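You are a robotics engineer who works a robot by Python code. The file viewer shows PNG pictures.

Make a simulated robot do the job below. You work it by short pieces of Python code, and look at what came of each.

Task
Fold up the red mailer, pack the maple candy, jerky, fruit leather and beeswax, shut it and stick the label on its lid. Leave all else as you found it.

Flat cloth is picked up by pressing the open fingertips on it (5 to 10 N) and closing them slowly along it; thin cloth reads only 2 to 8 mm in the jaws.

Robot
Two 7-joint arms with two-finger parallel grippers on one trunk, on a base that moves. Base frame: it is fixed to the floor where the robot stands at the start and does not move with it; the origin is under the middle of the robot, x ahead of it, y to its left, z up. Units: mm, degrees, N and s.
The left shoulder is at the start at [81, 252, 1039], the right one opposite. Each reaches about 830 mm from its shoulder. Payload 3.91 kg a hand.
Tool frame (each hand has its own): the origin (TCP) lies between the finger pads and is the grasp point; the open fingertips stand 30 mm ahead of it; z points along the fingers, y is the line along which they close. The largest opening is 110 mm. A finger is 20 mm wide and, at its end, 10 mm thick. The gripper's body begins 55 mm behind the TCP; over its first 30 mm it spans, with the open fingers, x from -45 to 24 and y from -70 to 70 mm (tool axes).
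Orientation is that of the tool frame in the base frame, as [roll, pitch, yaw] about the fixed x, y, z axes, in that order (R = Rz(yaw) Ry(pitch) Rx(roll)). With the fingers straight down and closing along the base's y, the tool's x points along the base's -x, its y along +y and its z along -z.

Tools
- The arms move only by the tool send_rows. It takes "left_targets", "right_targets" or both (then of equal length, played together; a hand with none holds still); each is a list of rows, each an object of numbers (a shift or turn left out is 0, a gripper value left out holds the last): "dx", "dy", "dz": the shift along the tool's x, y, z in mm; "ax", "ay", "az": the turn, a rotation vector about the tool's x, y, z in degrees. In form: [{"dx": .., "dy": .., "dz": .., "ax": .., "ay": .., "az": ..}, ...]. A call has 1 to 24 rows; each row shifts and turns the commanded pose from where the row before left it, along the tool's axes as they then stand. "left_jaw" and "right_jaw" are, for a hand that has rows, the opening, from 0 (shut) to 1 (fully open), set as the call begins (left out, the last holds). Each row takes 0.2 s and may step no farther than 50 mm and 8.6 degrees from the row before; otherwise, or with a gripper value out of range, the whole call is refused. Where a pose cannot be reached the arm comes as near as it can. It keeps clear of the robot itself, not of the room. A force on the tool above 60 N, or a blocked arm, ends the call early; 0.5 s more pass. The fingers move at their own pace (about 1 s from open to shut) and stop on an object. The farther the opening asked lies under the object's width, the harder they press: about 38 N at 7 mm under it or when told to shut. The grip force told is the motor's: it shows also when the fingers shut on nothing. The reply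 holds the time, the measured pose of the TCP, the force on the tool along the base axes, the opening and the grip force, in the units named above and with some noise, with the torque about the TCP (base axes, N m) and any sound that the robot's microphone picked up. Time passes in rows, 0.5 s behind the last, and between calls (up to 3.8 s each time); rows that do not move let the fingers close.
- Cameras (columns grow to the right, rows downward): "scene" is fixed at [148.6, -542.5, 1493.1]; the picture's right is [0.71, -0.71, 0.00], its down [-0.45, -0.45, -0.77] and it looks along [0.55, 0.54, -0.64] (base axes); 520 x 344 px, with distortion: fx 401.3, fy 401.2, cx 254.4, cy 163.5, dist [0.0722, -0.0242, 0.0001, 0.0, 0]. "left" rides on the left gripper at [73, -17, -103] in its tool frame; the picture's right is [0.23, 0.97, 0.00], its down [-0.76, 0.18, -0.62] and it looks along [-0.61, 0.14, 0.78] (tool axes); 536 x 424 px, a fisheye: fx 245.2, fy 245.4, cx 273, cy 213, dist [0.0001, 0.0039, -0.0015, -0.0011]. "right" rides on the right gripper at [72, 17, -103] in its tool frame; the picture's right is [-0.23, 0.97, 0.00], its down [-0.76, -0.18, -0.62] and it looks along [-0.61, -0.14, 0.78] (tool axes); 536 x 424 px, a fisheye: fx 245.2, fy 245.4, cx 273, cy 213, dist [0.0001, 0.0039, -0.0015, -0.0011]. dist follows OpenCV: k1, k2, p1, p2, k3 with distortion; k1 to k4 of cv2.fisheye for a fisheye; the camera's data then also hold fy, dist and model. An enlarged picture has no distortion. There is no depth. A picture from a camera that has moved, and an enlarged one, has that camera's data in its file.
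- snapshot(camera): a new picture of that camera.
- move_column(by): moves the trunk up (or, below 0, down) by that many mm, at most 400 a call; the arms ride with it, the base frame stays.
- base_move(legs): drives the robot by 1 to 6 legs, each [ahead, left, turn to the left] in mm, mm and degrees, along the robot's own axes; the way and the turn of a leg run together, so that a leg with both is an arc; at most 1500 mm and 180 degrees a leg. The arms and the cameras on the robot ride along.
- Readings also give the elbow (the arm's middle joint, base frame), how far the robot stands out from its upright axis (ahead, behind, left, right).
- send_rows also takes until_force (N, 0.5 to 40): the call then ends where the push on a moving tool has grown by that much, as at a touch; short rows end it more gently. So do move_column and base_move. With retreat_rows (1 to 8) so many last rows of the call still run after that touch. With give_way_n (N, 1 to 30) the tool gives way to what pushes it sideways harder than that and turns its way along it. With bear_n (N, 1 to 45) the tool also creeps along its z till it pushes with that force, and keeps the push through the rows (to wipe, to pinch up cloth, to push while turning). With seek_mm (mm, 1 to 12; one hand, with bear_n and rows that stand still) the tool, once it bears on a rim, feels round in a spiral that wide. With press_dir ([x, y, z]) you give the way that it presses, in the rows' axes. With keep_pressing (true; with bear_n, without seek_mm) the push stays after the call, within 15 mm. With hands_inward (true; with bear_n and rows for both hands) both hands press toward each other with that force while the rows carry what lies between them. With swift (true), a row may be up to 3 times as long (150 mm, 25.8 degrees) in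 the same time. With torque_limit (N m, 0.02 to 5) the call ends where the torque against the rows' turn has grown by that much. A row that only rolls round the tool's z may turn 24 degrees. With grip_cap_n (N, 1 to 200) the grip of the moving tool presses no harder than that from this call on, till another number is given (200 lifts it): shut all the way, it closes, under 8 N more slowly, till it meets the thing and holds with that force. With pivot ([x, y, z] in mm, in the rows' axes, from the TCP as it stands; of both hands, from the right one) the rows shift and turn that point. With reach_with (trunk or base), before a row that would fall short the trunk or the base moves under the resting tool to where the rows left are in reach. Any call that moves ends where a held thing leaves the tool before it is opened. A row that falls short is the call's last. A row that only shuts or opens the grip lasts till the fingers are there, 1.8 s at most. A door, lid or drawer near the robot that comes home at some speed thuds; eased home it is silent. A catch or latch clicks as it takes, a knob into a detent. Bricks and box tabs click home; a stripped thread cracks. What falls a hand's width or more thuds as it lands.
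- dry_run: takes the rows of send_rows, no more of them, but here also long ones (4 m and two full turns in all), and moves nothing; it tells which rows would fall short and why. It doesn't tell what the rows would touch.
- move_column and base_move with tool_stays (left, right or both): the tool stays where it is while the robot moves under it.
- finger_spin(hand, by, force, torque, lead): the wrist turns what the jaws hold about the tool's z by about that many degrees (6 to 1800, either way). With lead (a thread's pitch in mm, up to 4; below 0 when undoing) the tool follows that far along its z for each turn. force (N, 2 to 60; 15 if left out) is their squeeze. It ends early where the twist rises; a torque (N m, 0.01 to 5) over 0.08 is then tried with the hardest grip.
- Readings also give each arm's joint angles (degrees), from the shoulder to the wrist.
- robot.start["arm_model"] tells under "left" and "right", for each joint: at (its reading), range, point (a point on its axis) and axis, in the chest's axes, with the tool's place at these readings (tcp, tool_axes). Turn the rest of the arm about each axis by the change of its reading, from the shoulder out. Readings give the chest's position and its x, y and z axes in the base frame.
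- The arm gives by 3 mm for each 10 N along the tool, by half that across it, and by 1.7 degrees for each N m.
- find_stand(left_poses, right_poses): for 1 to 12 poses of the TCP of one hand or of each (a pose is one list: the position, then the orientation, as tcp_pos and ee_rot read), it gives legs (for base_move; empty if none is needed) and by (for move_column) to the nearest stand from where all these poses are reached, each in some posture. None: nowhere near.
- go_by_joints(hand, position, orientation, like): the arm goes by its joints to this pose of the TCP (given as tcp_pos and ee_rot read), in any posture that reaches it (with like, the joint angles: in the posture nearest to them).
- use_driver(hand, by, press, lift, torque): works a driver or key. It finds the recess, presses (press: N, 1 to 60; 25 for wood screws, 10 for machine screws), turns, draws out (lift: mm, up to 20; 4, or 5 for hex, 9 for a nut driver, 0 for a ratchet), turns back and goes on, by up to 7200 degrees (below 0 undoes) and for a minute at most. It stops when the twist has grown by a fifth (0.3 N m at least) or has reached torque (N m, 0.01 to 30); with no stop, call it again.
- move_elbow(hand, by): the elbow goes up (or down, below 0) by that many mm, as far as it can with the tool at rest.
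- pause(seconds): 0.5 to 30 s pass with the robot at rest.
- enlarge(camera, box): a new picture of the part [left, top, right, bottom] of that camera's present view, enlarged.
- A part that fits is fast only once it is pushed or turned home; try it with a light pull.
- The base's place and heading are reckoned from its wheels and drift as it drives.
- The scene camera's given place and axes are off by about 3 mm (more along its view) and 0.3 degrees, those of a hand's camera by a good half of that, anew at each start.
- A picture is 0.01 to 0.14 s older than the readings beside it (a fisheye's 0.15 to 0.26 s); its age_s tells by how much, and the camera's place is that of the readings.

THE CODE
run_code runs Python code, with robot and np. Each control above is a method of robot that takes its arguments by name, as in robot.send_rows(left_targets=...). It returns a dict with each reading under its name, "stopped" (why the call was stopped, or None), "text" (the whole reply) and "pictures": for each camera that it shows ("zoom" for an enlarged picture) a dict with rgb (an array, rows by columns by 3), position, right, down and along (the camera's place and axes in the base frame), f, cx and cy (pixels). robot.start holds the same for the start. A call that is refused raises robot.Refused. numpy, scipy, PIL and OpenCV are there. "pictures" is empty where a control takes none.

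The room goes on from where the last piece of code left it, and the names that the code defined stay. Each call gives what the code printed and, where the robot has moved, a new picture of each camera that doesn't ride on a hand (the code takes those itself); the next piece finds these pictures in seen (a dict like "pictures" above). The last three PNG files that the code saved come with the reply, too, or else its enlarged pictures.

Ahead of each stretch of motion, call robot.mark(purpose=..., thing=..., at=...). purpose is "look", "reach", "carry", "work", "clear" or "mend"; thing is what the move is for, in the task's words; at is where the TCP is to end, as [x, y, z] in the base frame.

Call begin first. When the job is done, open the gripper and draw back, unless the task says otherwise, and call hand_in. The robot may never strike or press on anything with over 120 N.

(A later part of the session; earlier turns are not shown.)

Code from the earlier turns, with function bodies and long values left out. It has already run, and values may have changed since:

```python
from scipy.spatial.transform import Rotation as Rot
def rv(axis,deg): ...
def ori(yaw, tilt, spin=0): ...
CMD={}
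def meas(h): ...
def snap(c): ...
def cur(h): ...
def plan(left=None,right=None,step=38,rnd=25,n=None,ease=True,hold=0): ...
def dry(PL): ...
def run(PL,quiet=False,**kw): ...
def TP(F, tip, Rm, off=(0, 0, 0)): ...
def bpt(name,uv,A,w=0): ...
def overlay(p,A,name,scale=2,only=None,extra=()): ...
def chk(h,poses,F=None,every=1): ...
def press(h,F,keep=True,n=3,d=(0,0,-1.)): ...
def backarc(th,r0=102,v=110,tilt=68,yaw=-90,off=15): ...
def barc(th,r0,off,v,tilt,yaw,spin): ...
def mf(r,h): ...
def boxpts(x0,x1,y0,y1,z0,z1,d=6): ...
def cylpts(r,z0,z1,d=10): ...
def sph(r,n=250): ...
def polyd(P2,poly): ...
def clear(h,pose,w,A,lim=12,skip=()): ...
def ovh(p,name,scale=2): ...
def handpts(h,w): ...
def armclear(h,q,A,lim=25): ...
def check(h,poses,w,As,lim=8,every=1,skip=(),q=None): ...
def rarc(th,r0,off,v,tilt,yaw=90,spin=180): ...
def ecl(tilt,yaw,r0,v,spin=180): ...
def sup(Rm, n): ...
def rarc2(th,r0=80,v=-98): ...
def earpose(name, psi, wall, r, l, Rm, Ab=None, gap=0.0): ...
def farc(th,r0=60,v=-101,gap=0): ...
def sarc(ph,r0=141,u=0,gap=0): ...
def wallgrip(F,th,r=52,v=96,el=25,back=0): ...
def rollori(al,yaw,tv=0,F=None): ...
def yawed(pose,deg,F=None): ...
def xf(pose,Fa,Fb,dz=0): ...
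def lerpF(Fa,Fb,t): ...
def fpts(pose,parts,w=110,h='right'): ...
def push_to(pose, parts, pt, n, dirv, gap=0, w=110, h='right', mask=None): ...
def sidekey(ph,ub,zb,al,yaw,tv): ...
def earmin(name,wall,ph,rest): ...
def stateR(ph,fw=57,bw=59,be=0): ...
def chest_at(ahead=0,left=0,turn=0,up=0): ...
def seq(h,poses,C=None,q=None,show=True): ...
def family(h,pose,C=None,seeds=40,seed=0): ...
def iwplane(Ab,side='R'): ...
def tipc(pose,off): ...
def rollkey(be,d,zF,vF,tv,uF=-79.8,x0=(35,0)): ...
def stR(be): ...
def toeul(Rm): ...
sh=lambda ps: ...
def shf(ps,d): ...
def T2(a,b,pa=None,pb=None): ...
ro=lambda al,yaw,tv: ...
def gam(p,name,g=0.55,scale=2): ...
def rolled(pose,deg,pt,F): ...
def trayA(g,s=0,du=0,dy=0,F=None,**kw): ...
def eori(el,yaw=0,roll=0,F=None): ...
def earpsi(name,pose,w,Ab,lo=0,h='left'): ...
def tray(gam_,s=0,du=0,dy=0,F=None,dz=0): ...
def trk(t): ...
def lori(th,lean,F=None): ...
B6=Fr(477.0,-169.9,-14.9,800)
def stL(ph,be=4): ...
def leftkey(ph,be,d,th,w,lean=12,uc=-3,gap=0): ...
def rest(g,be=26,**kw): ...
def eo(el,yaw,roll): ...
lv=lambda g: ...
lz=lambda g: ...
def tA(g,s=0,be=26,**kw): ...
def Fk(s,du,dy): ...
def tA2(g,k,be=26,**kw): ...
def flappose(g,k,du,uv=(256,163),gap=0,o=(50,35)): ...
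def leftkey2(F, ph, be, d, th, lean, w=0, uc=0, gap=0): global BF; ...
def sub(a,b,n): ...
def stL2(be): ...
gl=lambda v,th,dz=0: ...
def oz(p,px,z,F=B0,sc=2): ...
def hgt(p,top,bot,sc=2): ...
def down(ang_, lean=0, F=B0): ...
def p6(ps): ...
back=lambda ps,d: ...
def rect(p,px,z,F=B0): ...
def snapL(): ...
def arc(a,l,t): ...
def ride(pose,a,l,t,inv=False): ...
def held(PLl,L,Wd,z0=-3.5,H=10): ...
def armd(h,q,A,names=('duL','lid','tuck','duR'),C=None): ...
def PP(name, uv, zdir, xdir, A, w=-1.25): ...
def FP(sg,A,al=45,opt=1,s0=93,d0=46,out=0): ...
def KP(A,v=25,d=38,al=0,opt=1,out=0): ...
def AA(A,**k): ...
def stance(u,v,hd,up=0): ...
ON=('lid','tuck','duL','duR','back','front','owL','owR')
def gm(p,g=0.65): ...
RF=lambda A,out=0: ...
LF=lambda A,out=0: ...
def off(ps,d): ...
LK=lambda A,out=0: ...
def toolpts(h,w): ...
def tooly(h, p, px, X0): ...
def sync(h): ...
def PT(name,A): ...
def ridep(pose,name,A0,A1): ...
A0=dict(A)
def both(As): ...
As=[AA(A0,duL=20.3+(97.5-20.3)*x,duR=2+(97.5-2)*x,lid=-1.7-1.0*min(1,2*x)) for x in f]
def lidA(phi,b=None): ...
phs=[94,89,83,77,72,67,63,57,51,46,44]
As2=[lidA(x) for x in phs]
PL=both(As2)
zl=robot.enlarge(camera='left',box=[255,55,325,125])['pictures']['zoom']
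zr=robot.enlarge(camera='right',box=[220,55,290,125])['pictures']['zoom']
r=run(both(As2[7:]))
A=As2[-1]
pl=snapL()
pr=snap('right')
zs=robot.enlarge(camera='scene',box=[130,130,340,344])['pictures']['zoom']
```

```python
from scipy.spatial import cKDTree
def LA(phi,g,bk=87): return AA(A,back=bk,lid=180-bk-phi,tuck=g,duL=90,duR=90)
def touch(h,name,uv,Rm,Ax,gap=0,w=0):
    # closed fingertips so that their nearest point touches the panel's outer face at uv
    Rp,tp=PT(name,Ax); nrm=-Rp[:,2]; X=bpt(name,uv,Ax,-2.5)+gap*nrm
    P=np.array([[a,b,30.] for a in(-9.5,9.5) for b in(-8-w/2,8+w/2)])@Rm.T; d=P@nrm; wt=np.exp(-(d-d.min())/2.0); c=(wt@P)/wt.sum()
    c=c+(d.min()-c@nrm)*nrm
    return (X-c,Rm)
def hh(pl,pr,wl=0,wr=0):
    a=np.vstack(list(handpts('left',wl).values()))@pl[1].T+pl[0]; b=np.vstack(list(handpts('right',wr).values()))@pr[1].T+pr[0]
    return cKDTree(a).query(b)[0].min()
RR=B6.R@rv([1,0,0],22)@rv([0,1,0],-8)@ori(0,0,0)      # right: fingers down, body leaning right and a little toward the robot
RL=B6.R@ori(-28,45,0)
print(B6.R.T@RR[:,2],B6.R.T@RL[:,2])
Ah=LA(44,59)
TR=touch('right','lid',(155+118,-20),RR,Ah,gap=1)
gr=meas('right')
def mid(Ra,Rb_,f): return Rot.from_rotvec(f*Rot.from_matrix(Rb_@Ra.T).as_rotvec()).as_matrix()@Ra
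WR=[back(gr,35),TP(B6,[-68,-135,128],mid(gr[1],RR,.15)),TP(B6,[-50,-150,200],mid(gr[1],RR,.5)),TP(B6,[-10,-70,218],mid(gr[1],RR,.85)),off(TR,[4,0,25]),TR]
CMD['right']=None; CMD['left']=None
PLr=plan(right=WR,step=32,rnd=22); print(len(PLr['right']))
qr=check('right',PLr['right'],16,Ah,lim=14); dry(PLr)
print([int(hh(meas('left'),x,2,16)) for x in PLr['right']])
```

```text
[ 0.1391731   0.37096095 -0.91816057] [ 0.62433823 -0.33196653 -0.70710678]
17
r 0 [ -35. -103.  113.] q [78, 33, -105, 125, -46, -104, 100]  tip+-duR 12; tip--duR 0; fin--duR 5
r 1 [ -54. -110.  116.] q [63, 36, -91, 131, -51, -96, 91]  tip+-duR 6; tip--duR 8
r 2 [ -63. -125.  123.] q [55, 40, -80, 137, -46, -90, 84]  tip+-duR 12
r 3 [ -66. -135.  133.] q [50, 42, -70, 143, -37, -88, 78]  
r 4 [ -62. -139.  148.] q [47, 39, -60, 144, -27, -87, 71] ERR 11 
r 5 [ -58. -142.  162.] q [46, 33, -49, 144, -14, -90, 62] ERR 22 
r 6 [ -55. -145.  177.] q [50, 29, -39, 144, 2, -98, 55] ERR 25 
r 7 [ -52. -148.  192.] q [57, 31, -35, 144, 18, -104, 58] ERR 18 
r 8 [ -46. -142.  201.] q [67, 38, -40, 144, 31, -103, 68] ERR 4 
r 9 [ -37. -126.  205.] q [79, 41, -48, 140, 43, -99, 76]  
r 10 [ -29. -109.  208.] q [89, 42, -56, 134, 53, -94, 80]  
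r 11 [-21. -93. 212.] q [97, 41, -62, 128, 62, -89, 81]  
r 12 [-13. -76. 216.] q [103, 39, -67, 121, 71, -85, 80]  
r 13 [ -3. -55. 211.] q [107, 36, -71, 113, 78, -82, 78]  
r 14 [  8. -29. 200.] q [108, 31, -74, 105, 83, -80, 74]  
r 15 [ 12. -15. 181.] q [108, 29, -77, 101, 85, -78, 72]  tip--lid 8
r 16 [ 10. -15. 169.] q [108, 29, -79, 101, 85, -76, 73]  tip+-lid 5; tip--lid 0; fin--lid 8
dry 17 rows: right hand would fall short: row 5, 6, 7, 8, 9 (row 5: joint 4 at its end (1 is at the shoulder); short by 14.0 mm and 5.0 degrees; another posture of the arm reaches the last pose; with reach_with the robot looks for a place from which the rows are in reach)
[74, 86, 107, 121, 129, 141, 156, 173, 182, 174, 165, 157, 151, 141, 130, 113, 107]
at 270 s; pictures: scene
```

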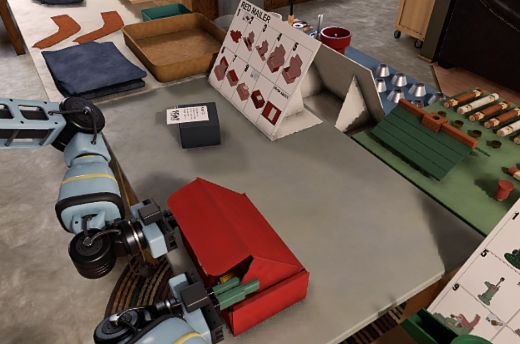

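```python
TR=touch('right','lid',(155+118,-15),RR,Ah,gap=1,w=18)
WR=[back(gr,46),TP(B6,[-62,-140,122],mid(gr[1],RR,.03)),TP(B6,[-12,-150,165],mid(gr[1],RR,.25)),TP(B6,[18,-128,215],mid(gr[1],RR,.58)),TP(B6,[16,-50,208],mid(gr[1],RR,.92)),off(TR,[3,0,16]),TR]
PLr=plan(right=WR,step=34,rnd=18); print(len(PLr['right']))
qr=check('right',PLr['right'],18,Ah,lim=14); dry(PLr)
print([int(hh(meas('left'),x,2,18)) for x in PLr['right']])
gl=meas('left')
RL=B6.R@ori(-35,45,0)
TL=touch('left','tuck',(304+52,22),RL,Ah,gap=2,w=0)
WL=[back(gl,46),TP(B6,[-62,142,122],mid(gl[1],RL,.05)),TP(B6,[-42,150,175],mid(gl[1],RL,.45)),TP(B6,[-50,115,222],mid(gl[1],RL,.85)),off(TL,[0,12,26]),TL]
PLl=plan(left=WL,step=34,rnd=18); print(len(PLl['left']))
ql=check('left',PLl['left'],18,Ah,lim=14); dry(PLl)
print([int(hh(x,TR,18,18)) for x in PLl['left']])
```

```text
17
r 0 [ -36. -103.  113.] q [77, 33, -105, 125, -46, -104, 100]  tip+-duR 13; tip--duR 1; fin--duR 7
r 1 [ -60. -110.  115.] q [61, 36, -92, 129, -55, -96, 91]  tip+-duR 10; tip--duR 13
r 2 [ -60. -136.  123.] q [53, 41, -80, 134, -54, -88, 87]  tip+-duR 10
r 3 [ -44. -144.  137.] q [51, 42, -70, 138, -42, -84, 81]  
r 4 [ -26. -147.  152.] q [52, 42, -61, 141, -26, -83, 75]  
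r 5 [ -11. -149.  167.] q [55, 41, -54, 141, -11, -85, 70]  
r 6 [  -3. -144.  179.] q [60, 40, -50, 140, 3, -89, 67]  fin+-lid 14; fin+-duR 14
r 7 [   4. -139.  191.] q [67, 39, -49, 138, 16, -92, 68]  
r 8 [  11. -133.  203.] q [76, 41, -50, 135, 30, -92, 71]  
r 9 [  17. -126.  213.] q [85, 42, -54, 130, 43, -91, 73]  
r 10 [  18. -110.  213.] q [93, 41, -59, 126, 52, -88, 76]  
r 11 [ 18. -92. 211.] q [99, 40, -64, 120, 61, -86, 77]  
r 12 [ 17. -74. 209.] q [103, 38, -68, 115, 70, -83, 76]  
r 13 [ 16. -56. 208.] q [107, 35, -71, 109, 78, -81, 74]  
r 14 [ 15. -29. 200.] q [108, 31, -74, 104, 83, -80, 74]  
r 15 [ 12.  -2. 184.] q [109, 27, -77, 100, 85, -78, 73]  tip--lid 10
r 16 [ 10.  -0. 172.] q [109, 27, -79, 100, 85, -76, 74]  tip+-lid 7; tip--lid 0; fin--lid 10
dry 17 rows: every row is in reach
[74, 85, 114, 126, 135, 145, 152, 162, 174, 187, 188, 176, 164, 153, 135, 105, 96]
14
l 0 [-36. 105. 112.] q [70, 29, -96, 123, -50, -99, 94]  tip+-duL 3; fin+-duL 9; tip--duL 11
l 1 [-60. 113. 114.] q [56, 31, -86, 127, -57, -92, 86]  tip--duL 11
l 2 [-61. 139. 123.] q [49, 37, -77, 133, -55, -84, 81]  
l 3 [-56. 144. 138.] q [48, 39, -70, 138, -44, -80, 74]  
l 4 [-50. 146. 153.] q [49, 41, -63, 143, -31, -79, 66]  
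l 5 [-44. 149. 168.] q [51, 41, -56, 144, -17, -77, 59] ERR 8 
l 6 [-43. 144. 182.] q [54, 39, -50, 144, -1, -80, 50] ERR 15 
l 7 [-45. 134. 196.] q [60, 38, -46, 144, 14, -85, 45] ERR 15 
l 8 [-48. 124. 209.] q [68, 38, -47, 144, 27, -89, 46] ERR 7 
l 9 [-51. 110. 220.] q [78, 40, -51, 143, 38, -90, 50]  
l 10 [-59.  79. 216.] q [86, 37, -60, 141, 41, -90, 55]  
l 11 [-68.  46. 211.] q [94, 33, -68, 138, 43, -89, 60]  
l 12 [-73.  21. 194.] q [98, 29, -75, 136, 43, -86, 64]  tip+-tuck 12
l 13 [-73.  15. 182.] q [100, 29, -79, 135, 41, -84, 67]  tip+-tuck 0; tip--tuck 4
dry 14 rows: left hand would fall short: row 6, 7, 8, 9, 10 (row 6: joint 4 at its end (1 is at the shoulder); short by 14.0 mm and 5.0 degrees; another posture of the arm reaches the last pose; with reach_with the robot looks for a place from which the rows are in reach)
[95, 110, 126, 124, 121, 120, 116, 108, 99, 84, 69, 50, 40, 31]
at 270 s; pictures: scene
```

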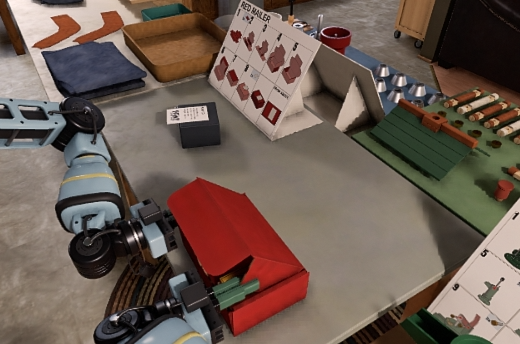

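```python
VR,VL=-32,28
TRf=lambda Ax,gap=0:touch('right','lid',(155+118,VR),RR,Ax,gap=gap,w=18)
TLf=lambda Ax,d=52,gap=0:touch('left','tuck',(304+d,VL),RL,Ax,gap=gap,w=0)
TR=TRf(Ah,1); TL=TLf(Ah,52,3)
WR=[back(gr,46),TP(B6,[-62,-140,122],mid(gr[1],RR,.03)),TP(B6,[-14,-153,165],mid(gr[1],RR,.25)),TP(B6,[18,-130,215],mid(gr[1],RR,.58)),TP(B6,[16,-60,208],mid(gr[1],RR,.92)),off(TR,[3,0,16]),TR]
PLr=plan(right=WR,step=34,rnd=18); dry(PLr)
WL=[back(gl,46),TP(B6,[-60,142,122],mid(gl[1],RL,.05)),TP(B6,[-16,152,172],mid(gl[1],RL,.42)),TP(B6,[-28,125,222],mid(gl[1],RL,.8)),off(TL,[8,20,30]),TL]
PLl=plan(left=WL,step=34,rnd=18); print(len(PLl['left']))
ql=check('left',PLl['left'],18,Ah,lim=14); dry(PLl)
st=[(44,59,52),(43.5,68,52),(42.5,78,52),(41,88,52),(39,97,51),(36.5,103,50),(34,105,49),(29,105,44),(24,105,35),(20,104,26)]
Ax=[LA(a,b) for a,b,c in st]; Pl=[TLf(a,s[2]) for a,s in zip(Ax,st)]; Pr=[TRf(a) for a in Ax]
check('left',Pl,0,Ax,lim=14,q=ql); check('right',Pr,18,Ax,lim=14,q=qr,every=3); print([int(hh(a,b,0,18)) for a,b in zip(Pl,Pr)])
print([B6.l(bpt('tuck',(378,0),a,-2.5)).round(0)[[0,2]].tolist() for a in Ax])
```

```text
dry 17 rows: every row is in reach
14
l 0 [-35. 105. 112.] q [70, 29, -96, 123, -49, -99, 94]  tip+-duL 3; fin+-duL 8; tip--duL 11
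l 1 [-59. 112. 114.] q [56, 31, -86, 127, -57, -92, 86]  tip--duL 10
l 2 [-58. 138. 123.] q [49, 36, -77, 133, -55, -84, 81]  tip--duL 12
l 3 [-46. 145. 137.] q [49, 39, -69, 137, -44, -79, 74]  
l 4 [-33. 148. 152.] q [51, 41, -63, 140, -29, -77, 67]  
l 5 [-20. 151. 168.] q [56, 43, -58, 142, -14, -76, 62]  
l 6 [-18. 146. 182.] q [61, 44, -56, 143, 1, -78, 57]  
l 7 [-22. 138. 197.] q [68, 44, -55, 143, 14, -81, 54]  
l 8 [-25. 130. 212.] q [77, 45, -55, 142, 28, -82, 53]  
l 9 [-33. 114. 220.] q [84, 44, -58, 141, 38, -84, 53]  
l 10 [-47.  82. 217.] q [91, 39, -64, 139, 42, -85, 57]  
l 11 [-60.  51. 213.] q [97, 35, -70, 137, 46, -85, 61]  
l 12 [-70.  29. 194.] q [99, 32, -77, 136, 43, -84, 65]  tip+-tuck 11
l 13 [-73.  21. 183.] q [101, 31, -81, 136, 42, -83, 68]  tip+-tuck 1; tip--tuck 5
dry 14 rows: every row is in reach
l 0 [-72.  21. 180.] q [103, 31, -83, 136, 41, -81, 69]  tip+-tuck 0; tip--tuck 1
l 1 [-72.  20. 171.] q [103, 31, -85, 135, 40, -80, 70]  tip+-tuck 0; tip--tuck 2
l 2 [-70.  20. 159.] q [102, 31, -86, 135, 38, -79, 70]  tip+-tuck 0; tip--tuck 3
l 3 [-70.  22. 144.] q [100, 32, -88, 134, 35, -77, 70]  tip+-tuck 0; tip--tuck 3
l 4 [-70.  24. 129.] q [98, 32, -89, 134, 33, -76, 70]  tip+-tuck 0; tip--tuck 4
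l 5 [-68.  25. 119.] q [96, 33, -89, 133, 31, -76, 69]  tip+-tuck 0; fin+-tuck 14; tip--tuck 4
l 6 [-68.  26. 112.] q [95, 33, -89, 133, 30, -76, 68]  tip+-tuck 0; fin+-tuck 13; tip--tuck 4
l 7 [-70.  26. 104.] q [93, 33, -89, 133, 28, -75, 68]  tip+-tuck 0; fin+-tuck 12; tip--tuck 4
l 8 [-71.  26. 100.] q [92, 33, -88, 133, 27, -76, 67]  tip+-front 14; tip+-tuck 0; fin+-tuck 10; tip--front 13; tip--tuck 4
l 9 [-72.  26.  99.] q [91, 33, -88, 133, 27, -76, 67]  tip+-front 12; tip+-tuck 0; fin+-tuck 10; tip--front 12; tip--tuck 4
r 0 [  9. -17. 172.] q [109, 30, -79, 102, 86, -75, 73]  tip+-lid 6; tip--lid 0; fin--lid 9
r 3 [  5. -17. 167.] q [110, 30, -81, 103, 86, -74, 73]  tip+-lid 7; tip--lid 0; fin--lid 10
r 6 [ -4. -17. 156.] q [109, 31, -82, 105, 85, -73, 75]  tip+-lid 8; tip--lid 0; fin--lid 12
r 9 [-18. -17. 131.] q [106, 32, -83, 108, 81, -71, 77]  tip+-lid 9; tip--lid 0
[53, 51, 52, 58, 66, 67, 66, 63, 57, 52]
[[-96.0, 167.0], [-93.0, 155.0], [-89.0, 140.0], [-82.0, 126.0], [-74.0, 113.0], [-69.0, 102.0], [-67.0, 95.0], [-68.0, 81.0], [-67.0, 68.0], [-67.0, 58.0]]
at 270 s; pictures: scene
```

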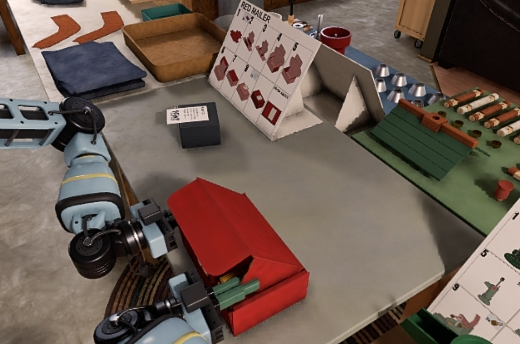

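```python
TR=TRf(Ah,2.5); WR[-1]=TR
PLr=plan(right=WR,step=34,rnd=18)
robot.mark(purpose='reach',thing='red mailer lid',at=TR[0].tolist())
r=run({'right':[cur('right')]+PLr['right']},right_jaw=18/110); print(r['left_ft_torque'],r['right_ft_torque'])
pr=snap('right'); overlay(gm(pr),Ah,'r.png',only=ON)
zs=robot.enlarge(camera='scene',box=[130,130,340,344])['pictures']['zoom']; overlay(gm(zs),Ah,'zs.png',only=ON)
```

```text
t=274.9 stop=None
 l tcp [460.4 -56.3 911.9] tip(box) [-15.3 106.7 112.2] F [ 0.2 -0.6  2.2] w 2.2 g 23 err None  q [86, 26, -112, 120, -37, -107, 107]
 r tcp [ 476.8 -201.6 1000.9] tip(box) [ 12.3 -19.7 173.3] F [ 0.   0.  -0.3] w 18.2 g 0 err [ 0.7 -2.7 -0.1] 0.6 q [108, 30, -78, 101, 85, -76, 72]
  | right joints allow a turn about the tool's z of: [100.0, -240.0]
[0.14, -0.08, -0.08] [0.01, 0.0, 0.03]
at 275 s; pictures: scene, r.png, zs.png
```

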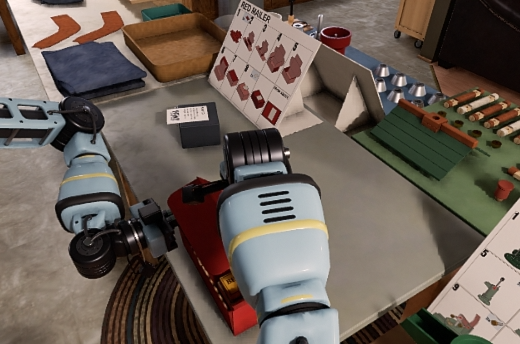

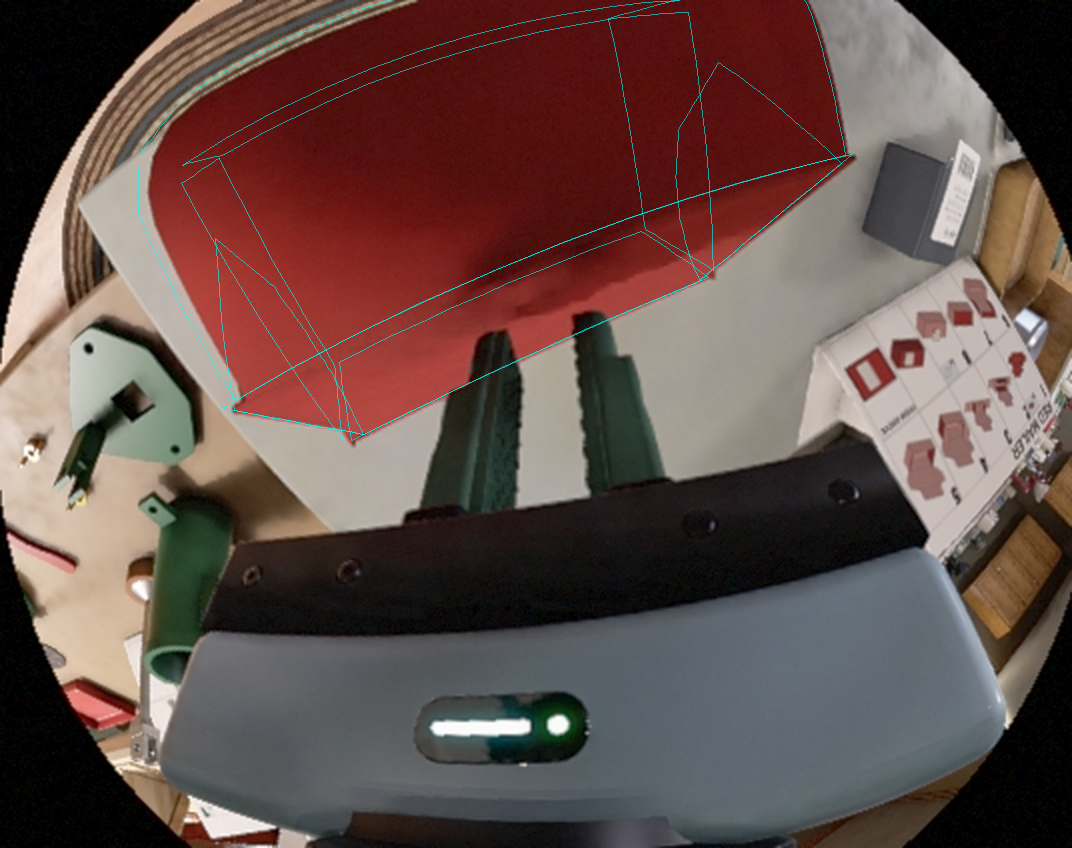

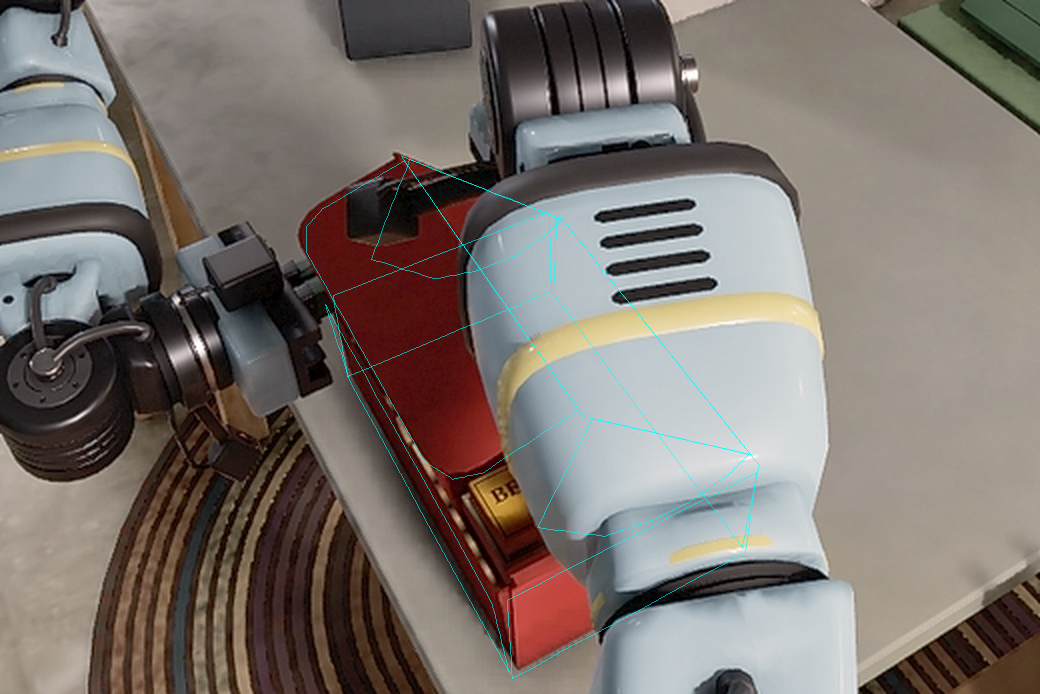

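```python
gl=meas('left'); TL=TLf(Ah,52,9)
WL=[back(gl,46),TP(B6,[-60,142,122],mid(gl[1],RL,.05)),TP(B6,[-16,152,172],mid(gl[1],RL,.42)),TP(B6,[-28,125,225],mid(gl[1],RL,.8)),off(TL,[8,20,28]),TL]
PLl=plan(left=WL,step=34,rnd=18); r=dry(PLl)
if 'every row' in r['text']:
    robot.mark(purpose='reach',thing='red mailer tuck flap',at=TL[0].tolist())
    r=run({'left':[cur('left')]+PLl['left'][:3]},left_jaw=18/110)
    pr=snap('right'); overlay(gm(pr),Ah,'r.png',only=ON)
    if abs(r['right_contact_force'][2])<8:
        r=run({'left':PLl['left'][3:]},left_jaw=0.01)
        pl=snapL(); overlay(gm(pl),Ah,'l.png',only=ON)
        zs=robot.enlarge(camera='scene',box=[130,130,340,344])['pictures']['zoom']; overlay(gm(zs),Ah,'zs.png',only=ON)
```

```text
dry 14 rows: every row is in reach
t=276.4 stop=None
 l tcp [427.  -14.7 924.3] tip(box) [-58.2 137.3 123.3] F [-0.2  0.3  0.4] w 18.5 g 0 err [-0.6 -1.2  0. ] 0.3 q [74, 36, -102, 133, -46, -102, 94]
 r tcp [ 476.9 -201.5 1001.1] tip(box) [ 12.3 -19.6 173.5] F [0.6 0.8 1.2] w 18.2 g 0 err [ 0.8 -2.6  0.1] 0.6 q [109, 30, -79, 102, 86, -76, 72]
  | left joints allow a turn about the tool's z of: [280.0, -120.0]
t=279.0 stop=None
 l tcp [ 397.1 -113.7 1009.8] tip(box) [-74.1  21.7 188.7] F [-0.1  0.1  0.2] w 0.0 g 17 err [ 0.1  0.2 -0.2] 0.4 q [109, 31, -86, 136, 44, -80, 73]
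 r tcp [ 477.2 -201.6 1001. ] tip(box) [ 12.7 -19.6 173.4] F [ 0.3 -0.2 -0.1] w 18.3 g 0 err [ 1.1 -2.7 -0. ] 0.6 q [110, 30, -79, 102, 86, -76, 73]
  | left joints allow a turn about the tool's z of: [310.0, -170.0]
at 279 s; pictures: scene, r.png, l.png, zs.png
```

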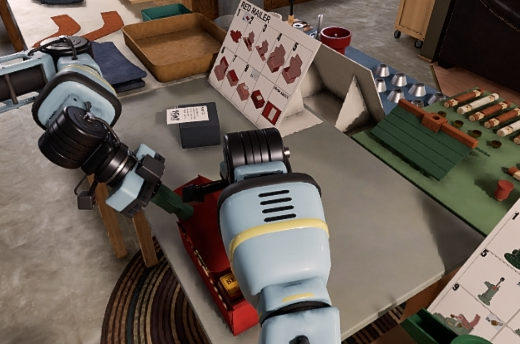

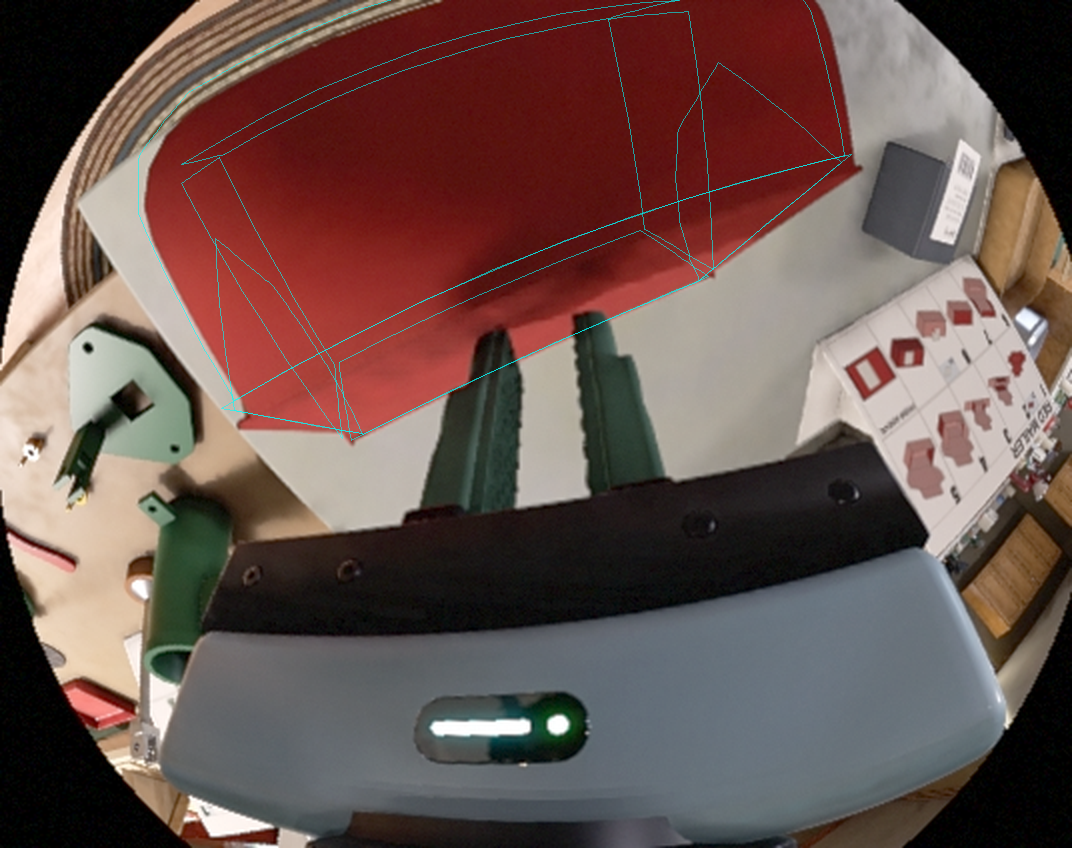

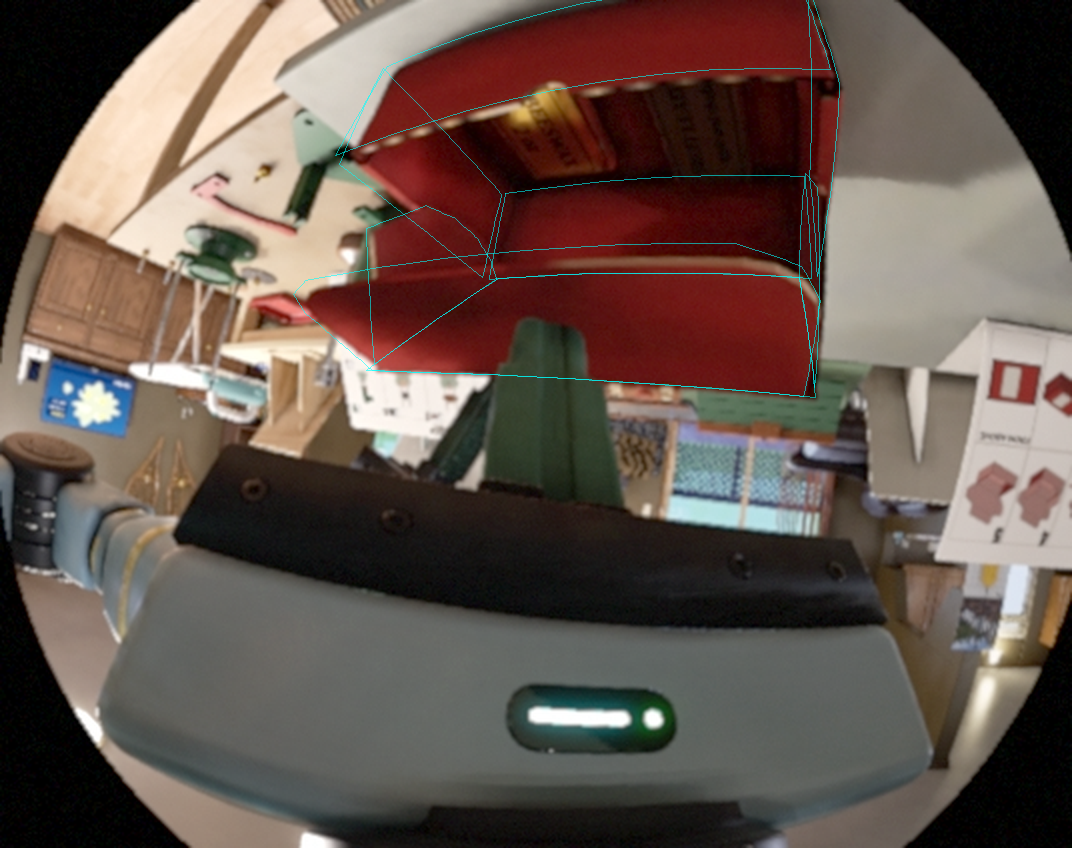

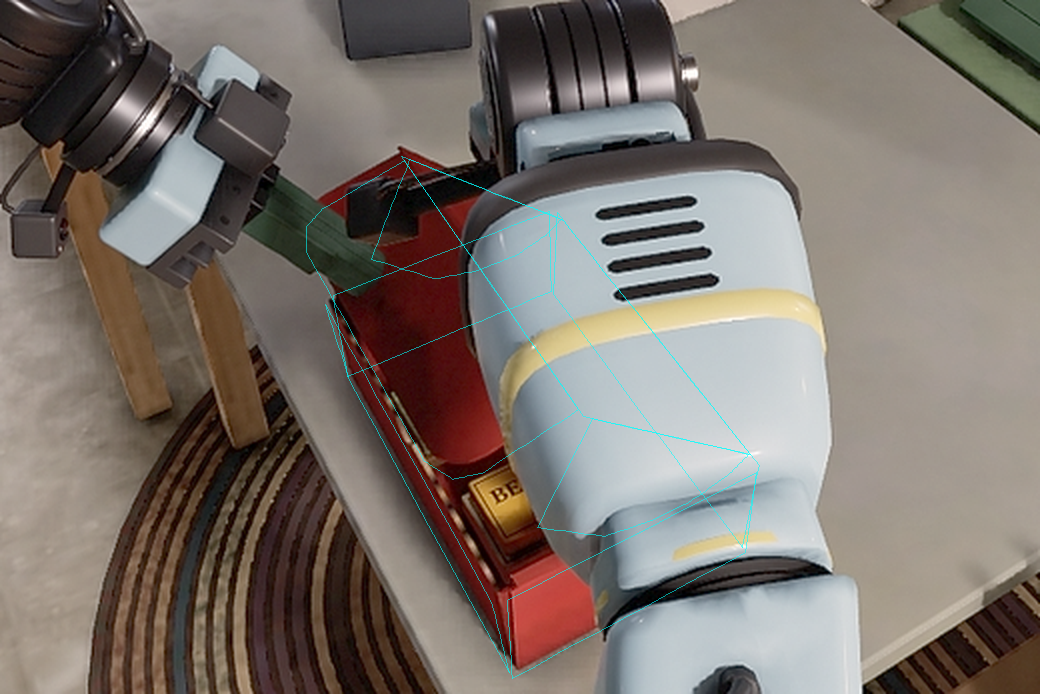

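```python
st=[(44,60,53),(43.5,68,53),(42.5,78,53),(41,88,53),(39,97,52),(36.5,103,51),(34.5,105,50)]
Ax=[LA(a,b) for a,b,c in st]; PL={'left':[TLf(a,s[2]) for a,s in zip(Ax,st)],'right':[TRf(a) for a in Ax]}
r=dry(PL)
if 'every row' in r['text']:
    robot.mark(purpose='work',thing='red mailer tuck flap',at=PL['left'][-1][0].tolist())
    r=run(PL); Ac=Ax[-1]
    pl=snapL(); overlay(gm(pl),Ac,'l.png',only=ON)
    pr=snap('right'); overlay(gm(pr),Ac,'r.png',only=ON)
    zs=robot.enlarge(camera='scene',box=[150,160,310,344])['pictures']['zoom']; overlay(gm(zs),Ac,'zs.png',only=ON)
```

```text
dry 7 rows: every row is in reach
t=280.9 stop=None
 l tcp [ 402.7 -111.7  934.7] tip(box) [-69.3  25.  113.6] F [-0.7  1.1  2.5] w 0.0 g 18 err [-1.1 -0.4  0.9] 0.3 q [100, 32, -94, 133, 30, -74, 73]
 r tcp [ 461.8 -196.8  983.2] tip(box) [ -3.5 -18.9 155.6] F [ 0.  -0.1  0. ] w 18.2 g 0 err [-0.4 -2.  -1.2] 0.6 q [107, 31, -80, 105, 83, -74, 75]
  | left joints allow a turn about the tool's z of: [310.0, -170.0]
  | right joints allow a turn about the tool's z of: [100.0, -240.0]
at 281 s; pictures: scene, l.png, r.png, zs.png
```

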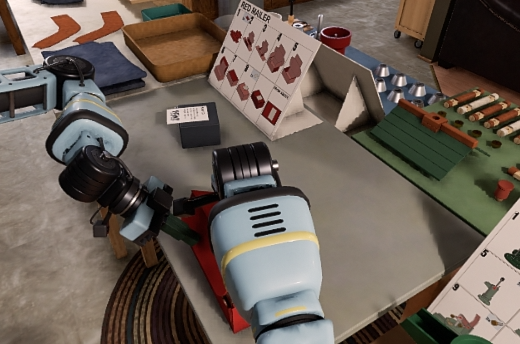

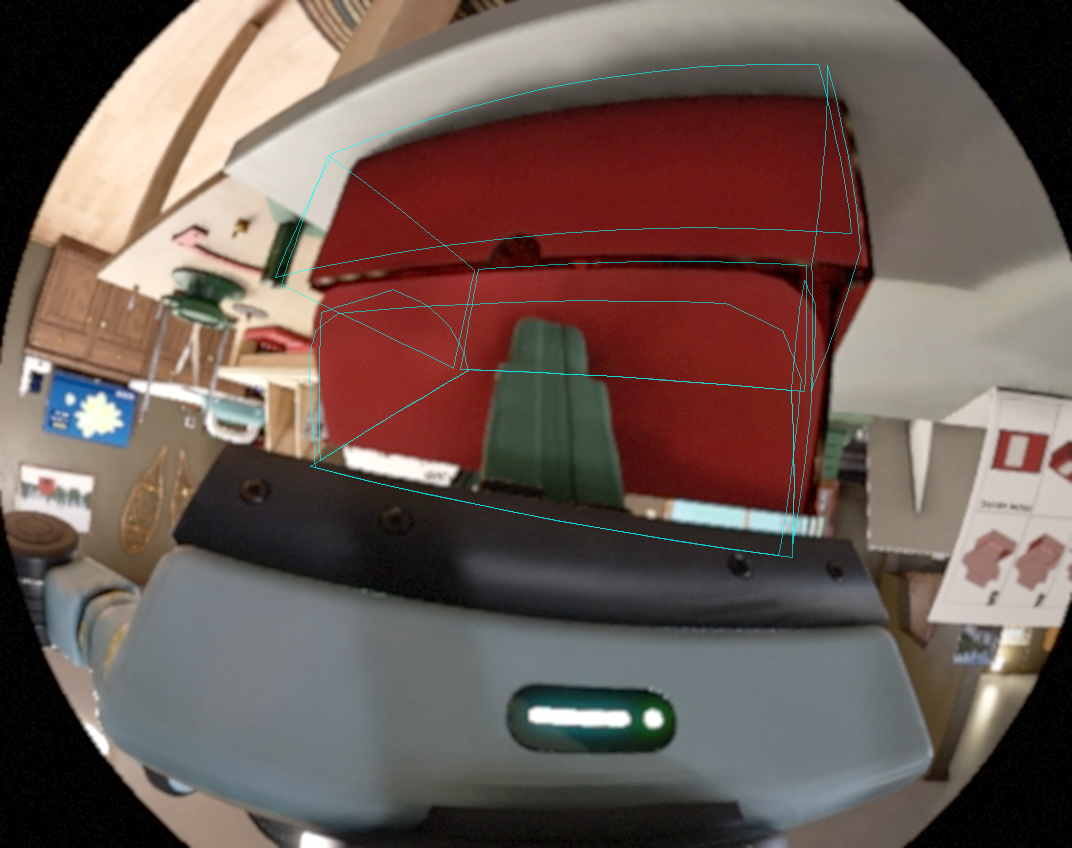

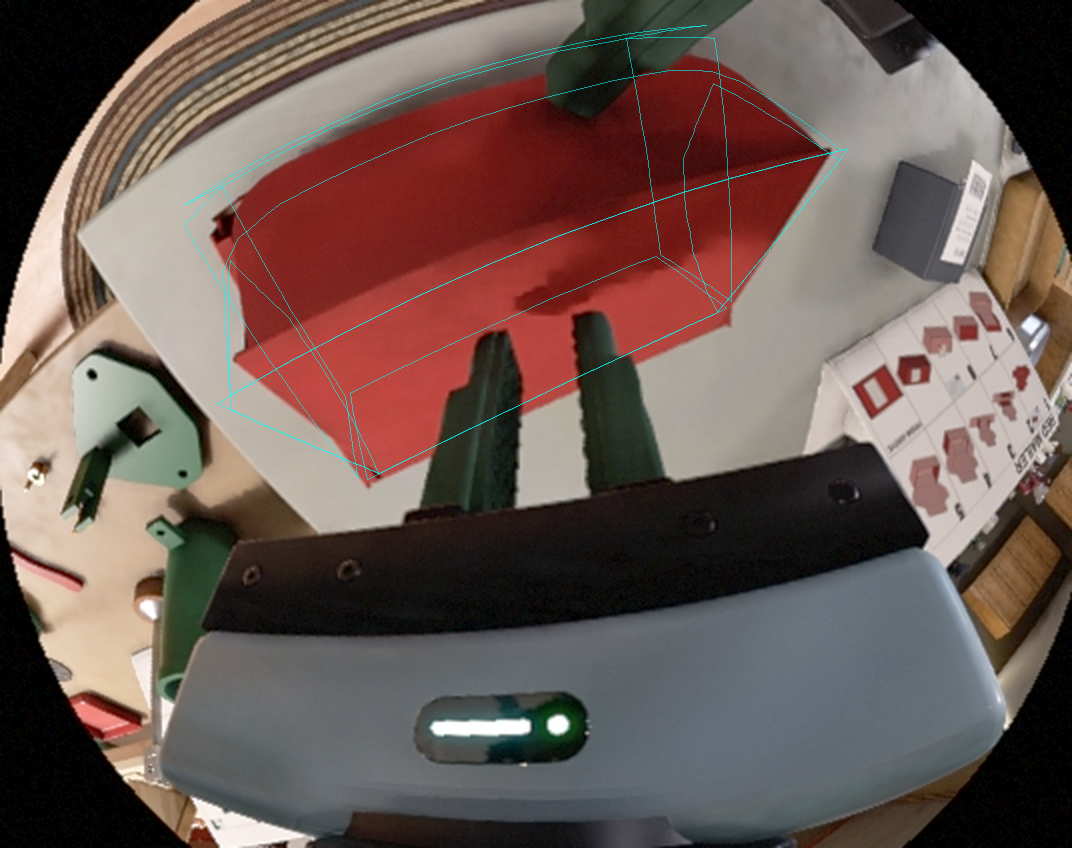

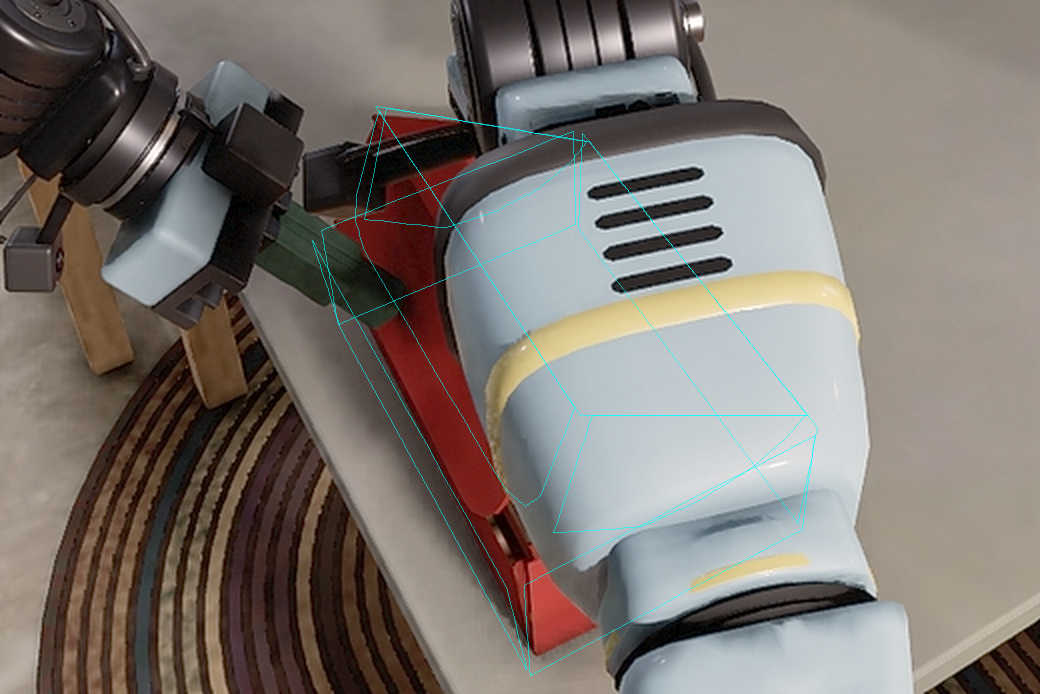

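```python
zl=robot.enlarge(camera='left',box=[140,30,450,270])['pictures']['zoom']; gam(zl,'zl.png',0.55)
zr=robot.enlarge(camera='right',box=[90,10,430,260])['pictures']['zoom']; gam(zr,'zr.png',0.6)
zs=robot.enlarge(camera='scene',box=[180,235,270,344])['pictures']['zoom']; gam(zs,'zs.png',0.6)
```

```text
at 281 s; pictures: zl.png, zr.png, zs.png
```

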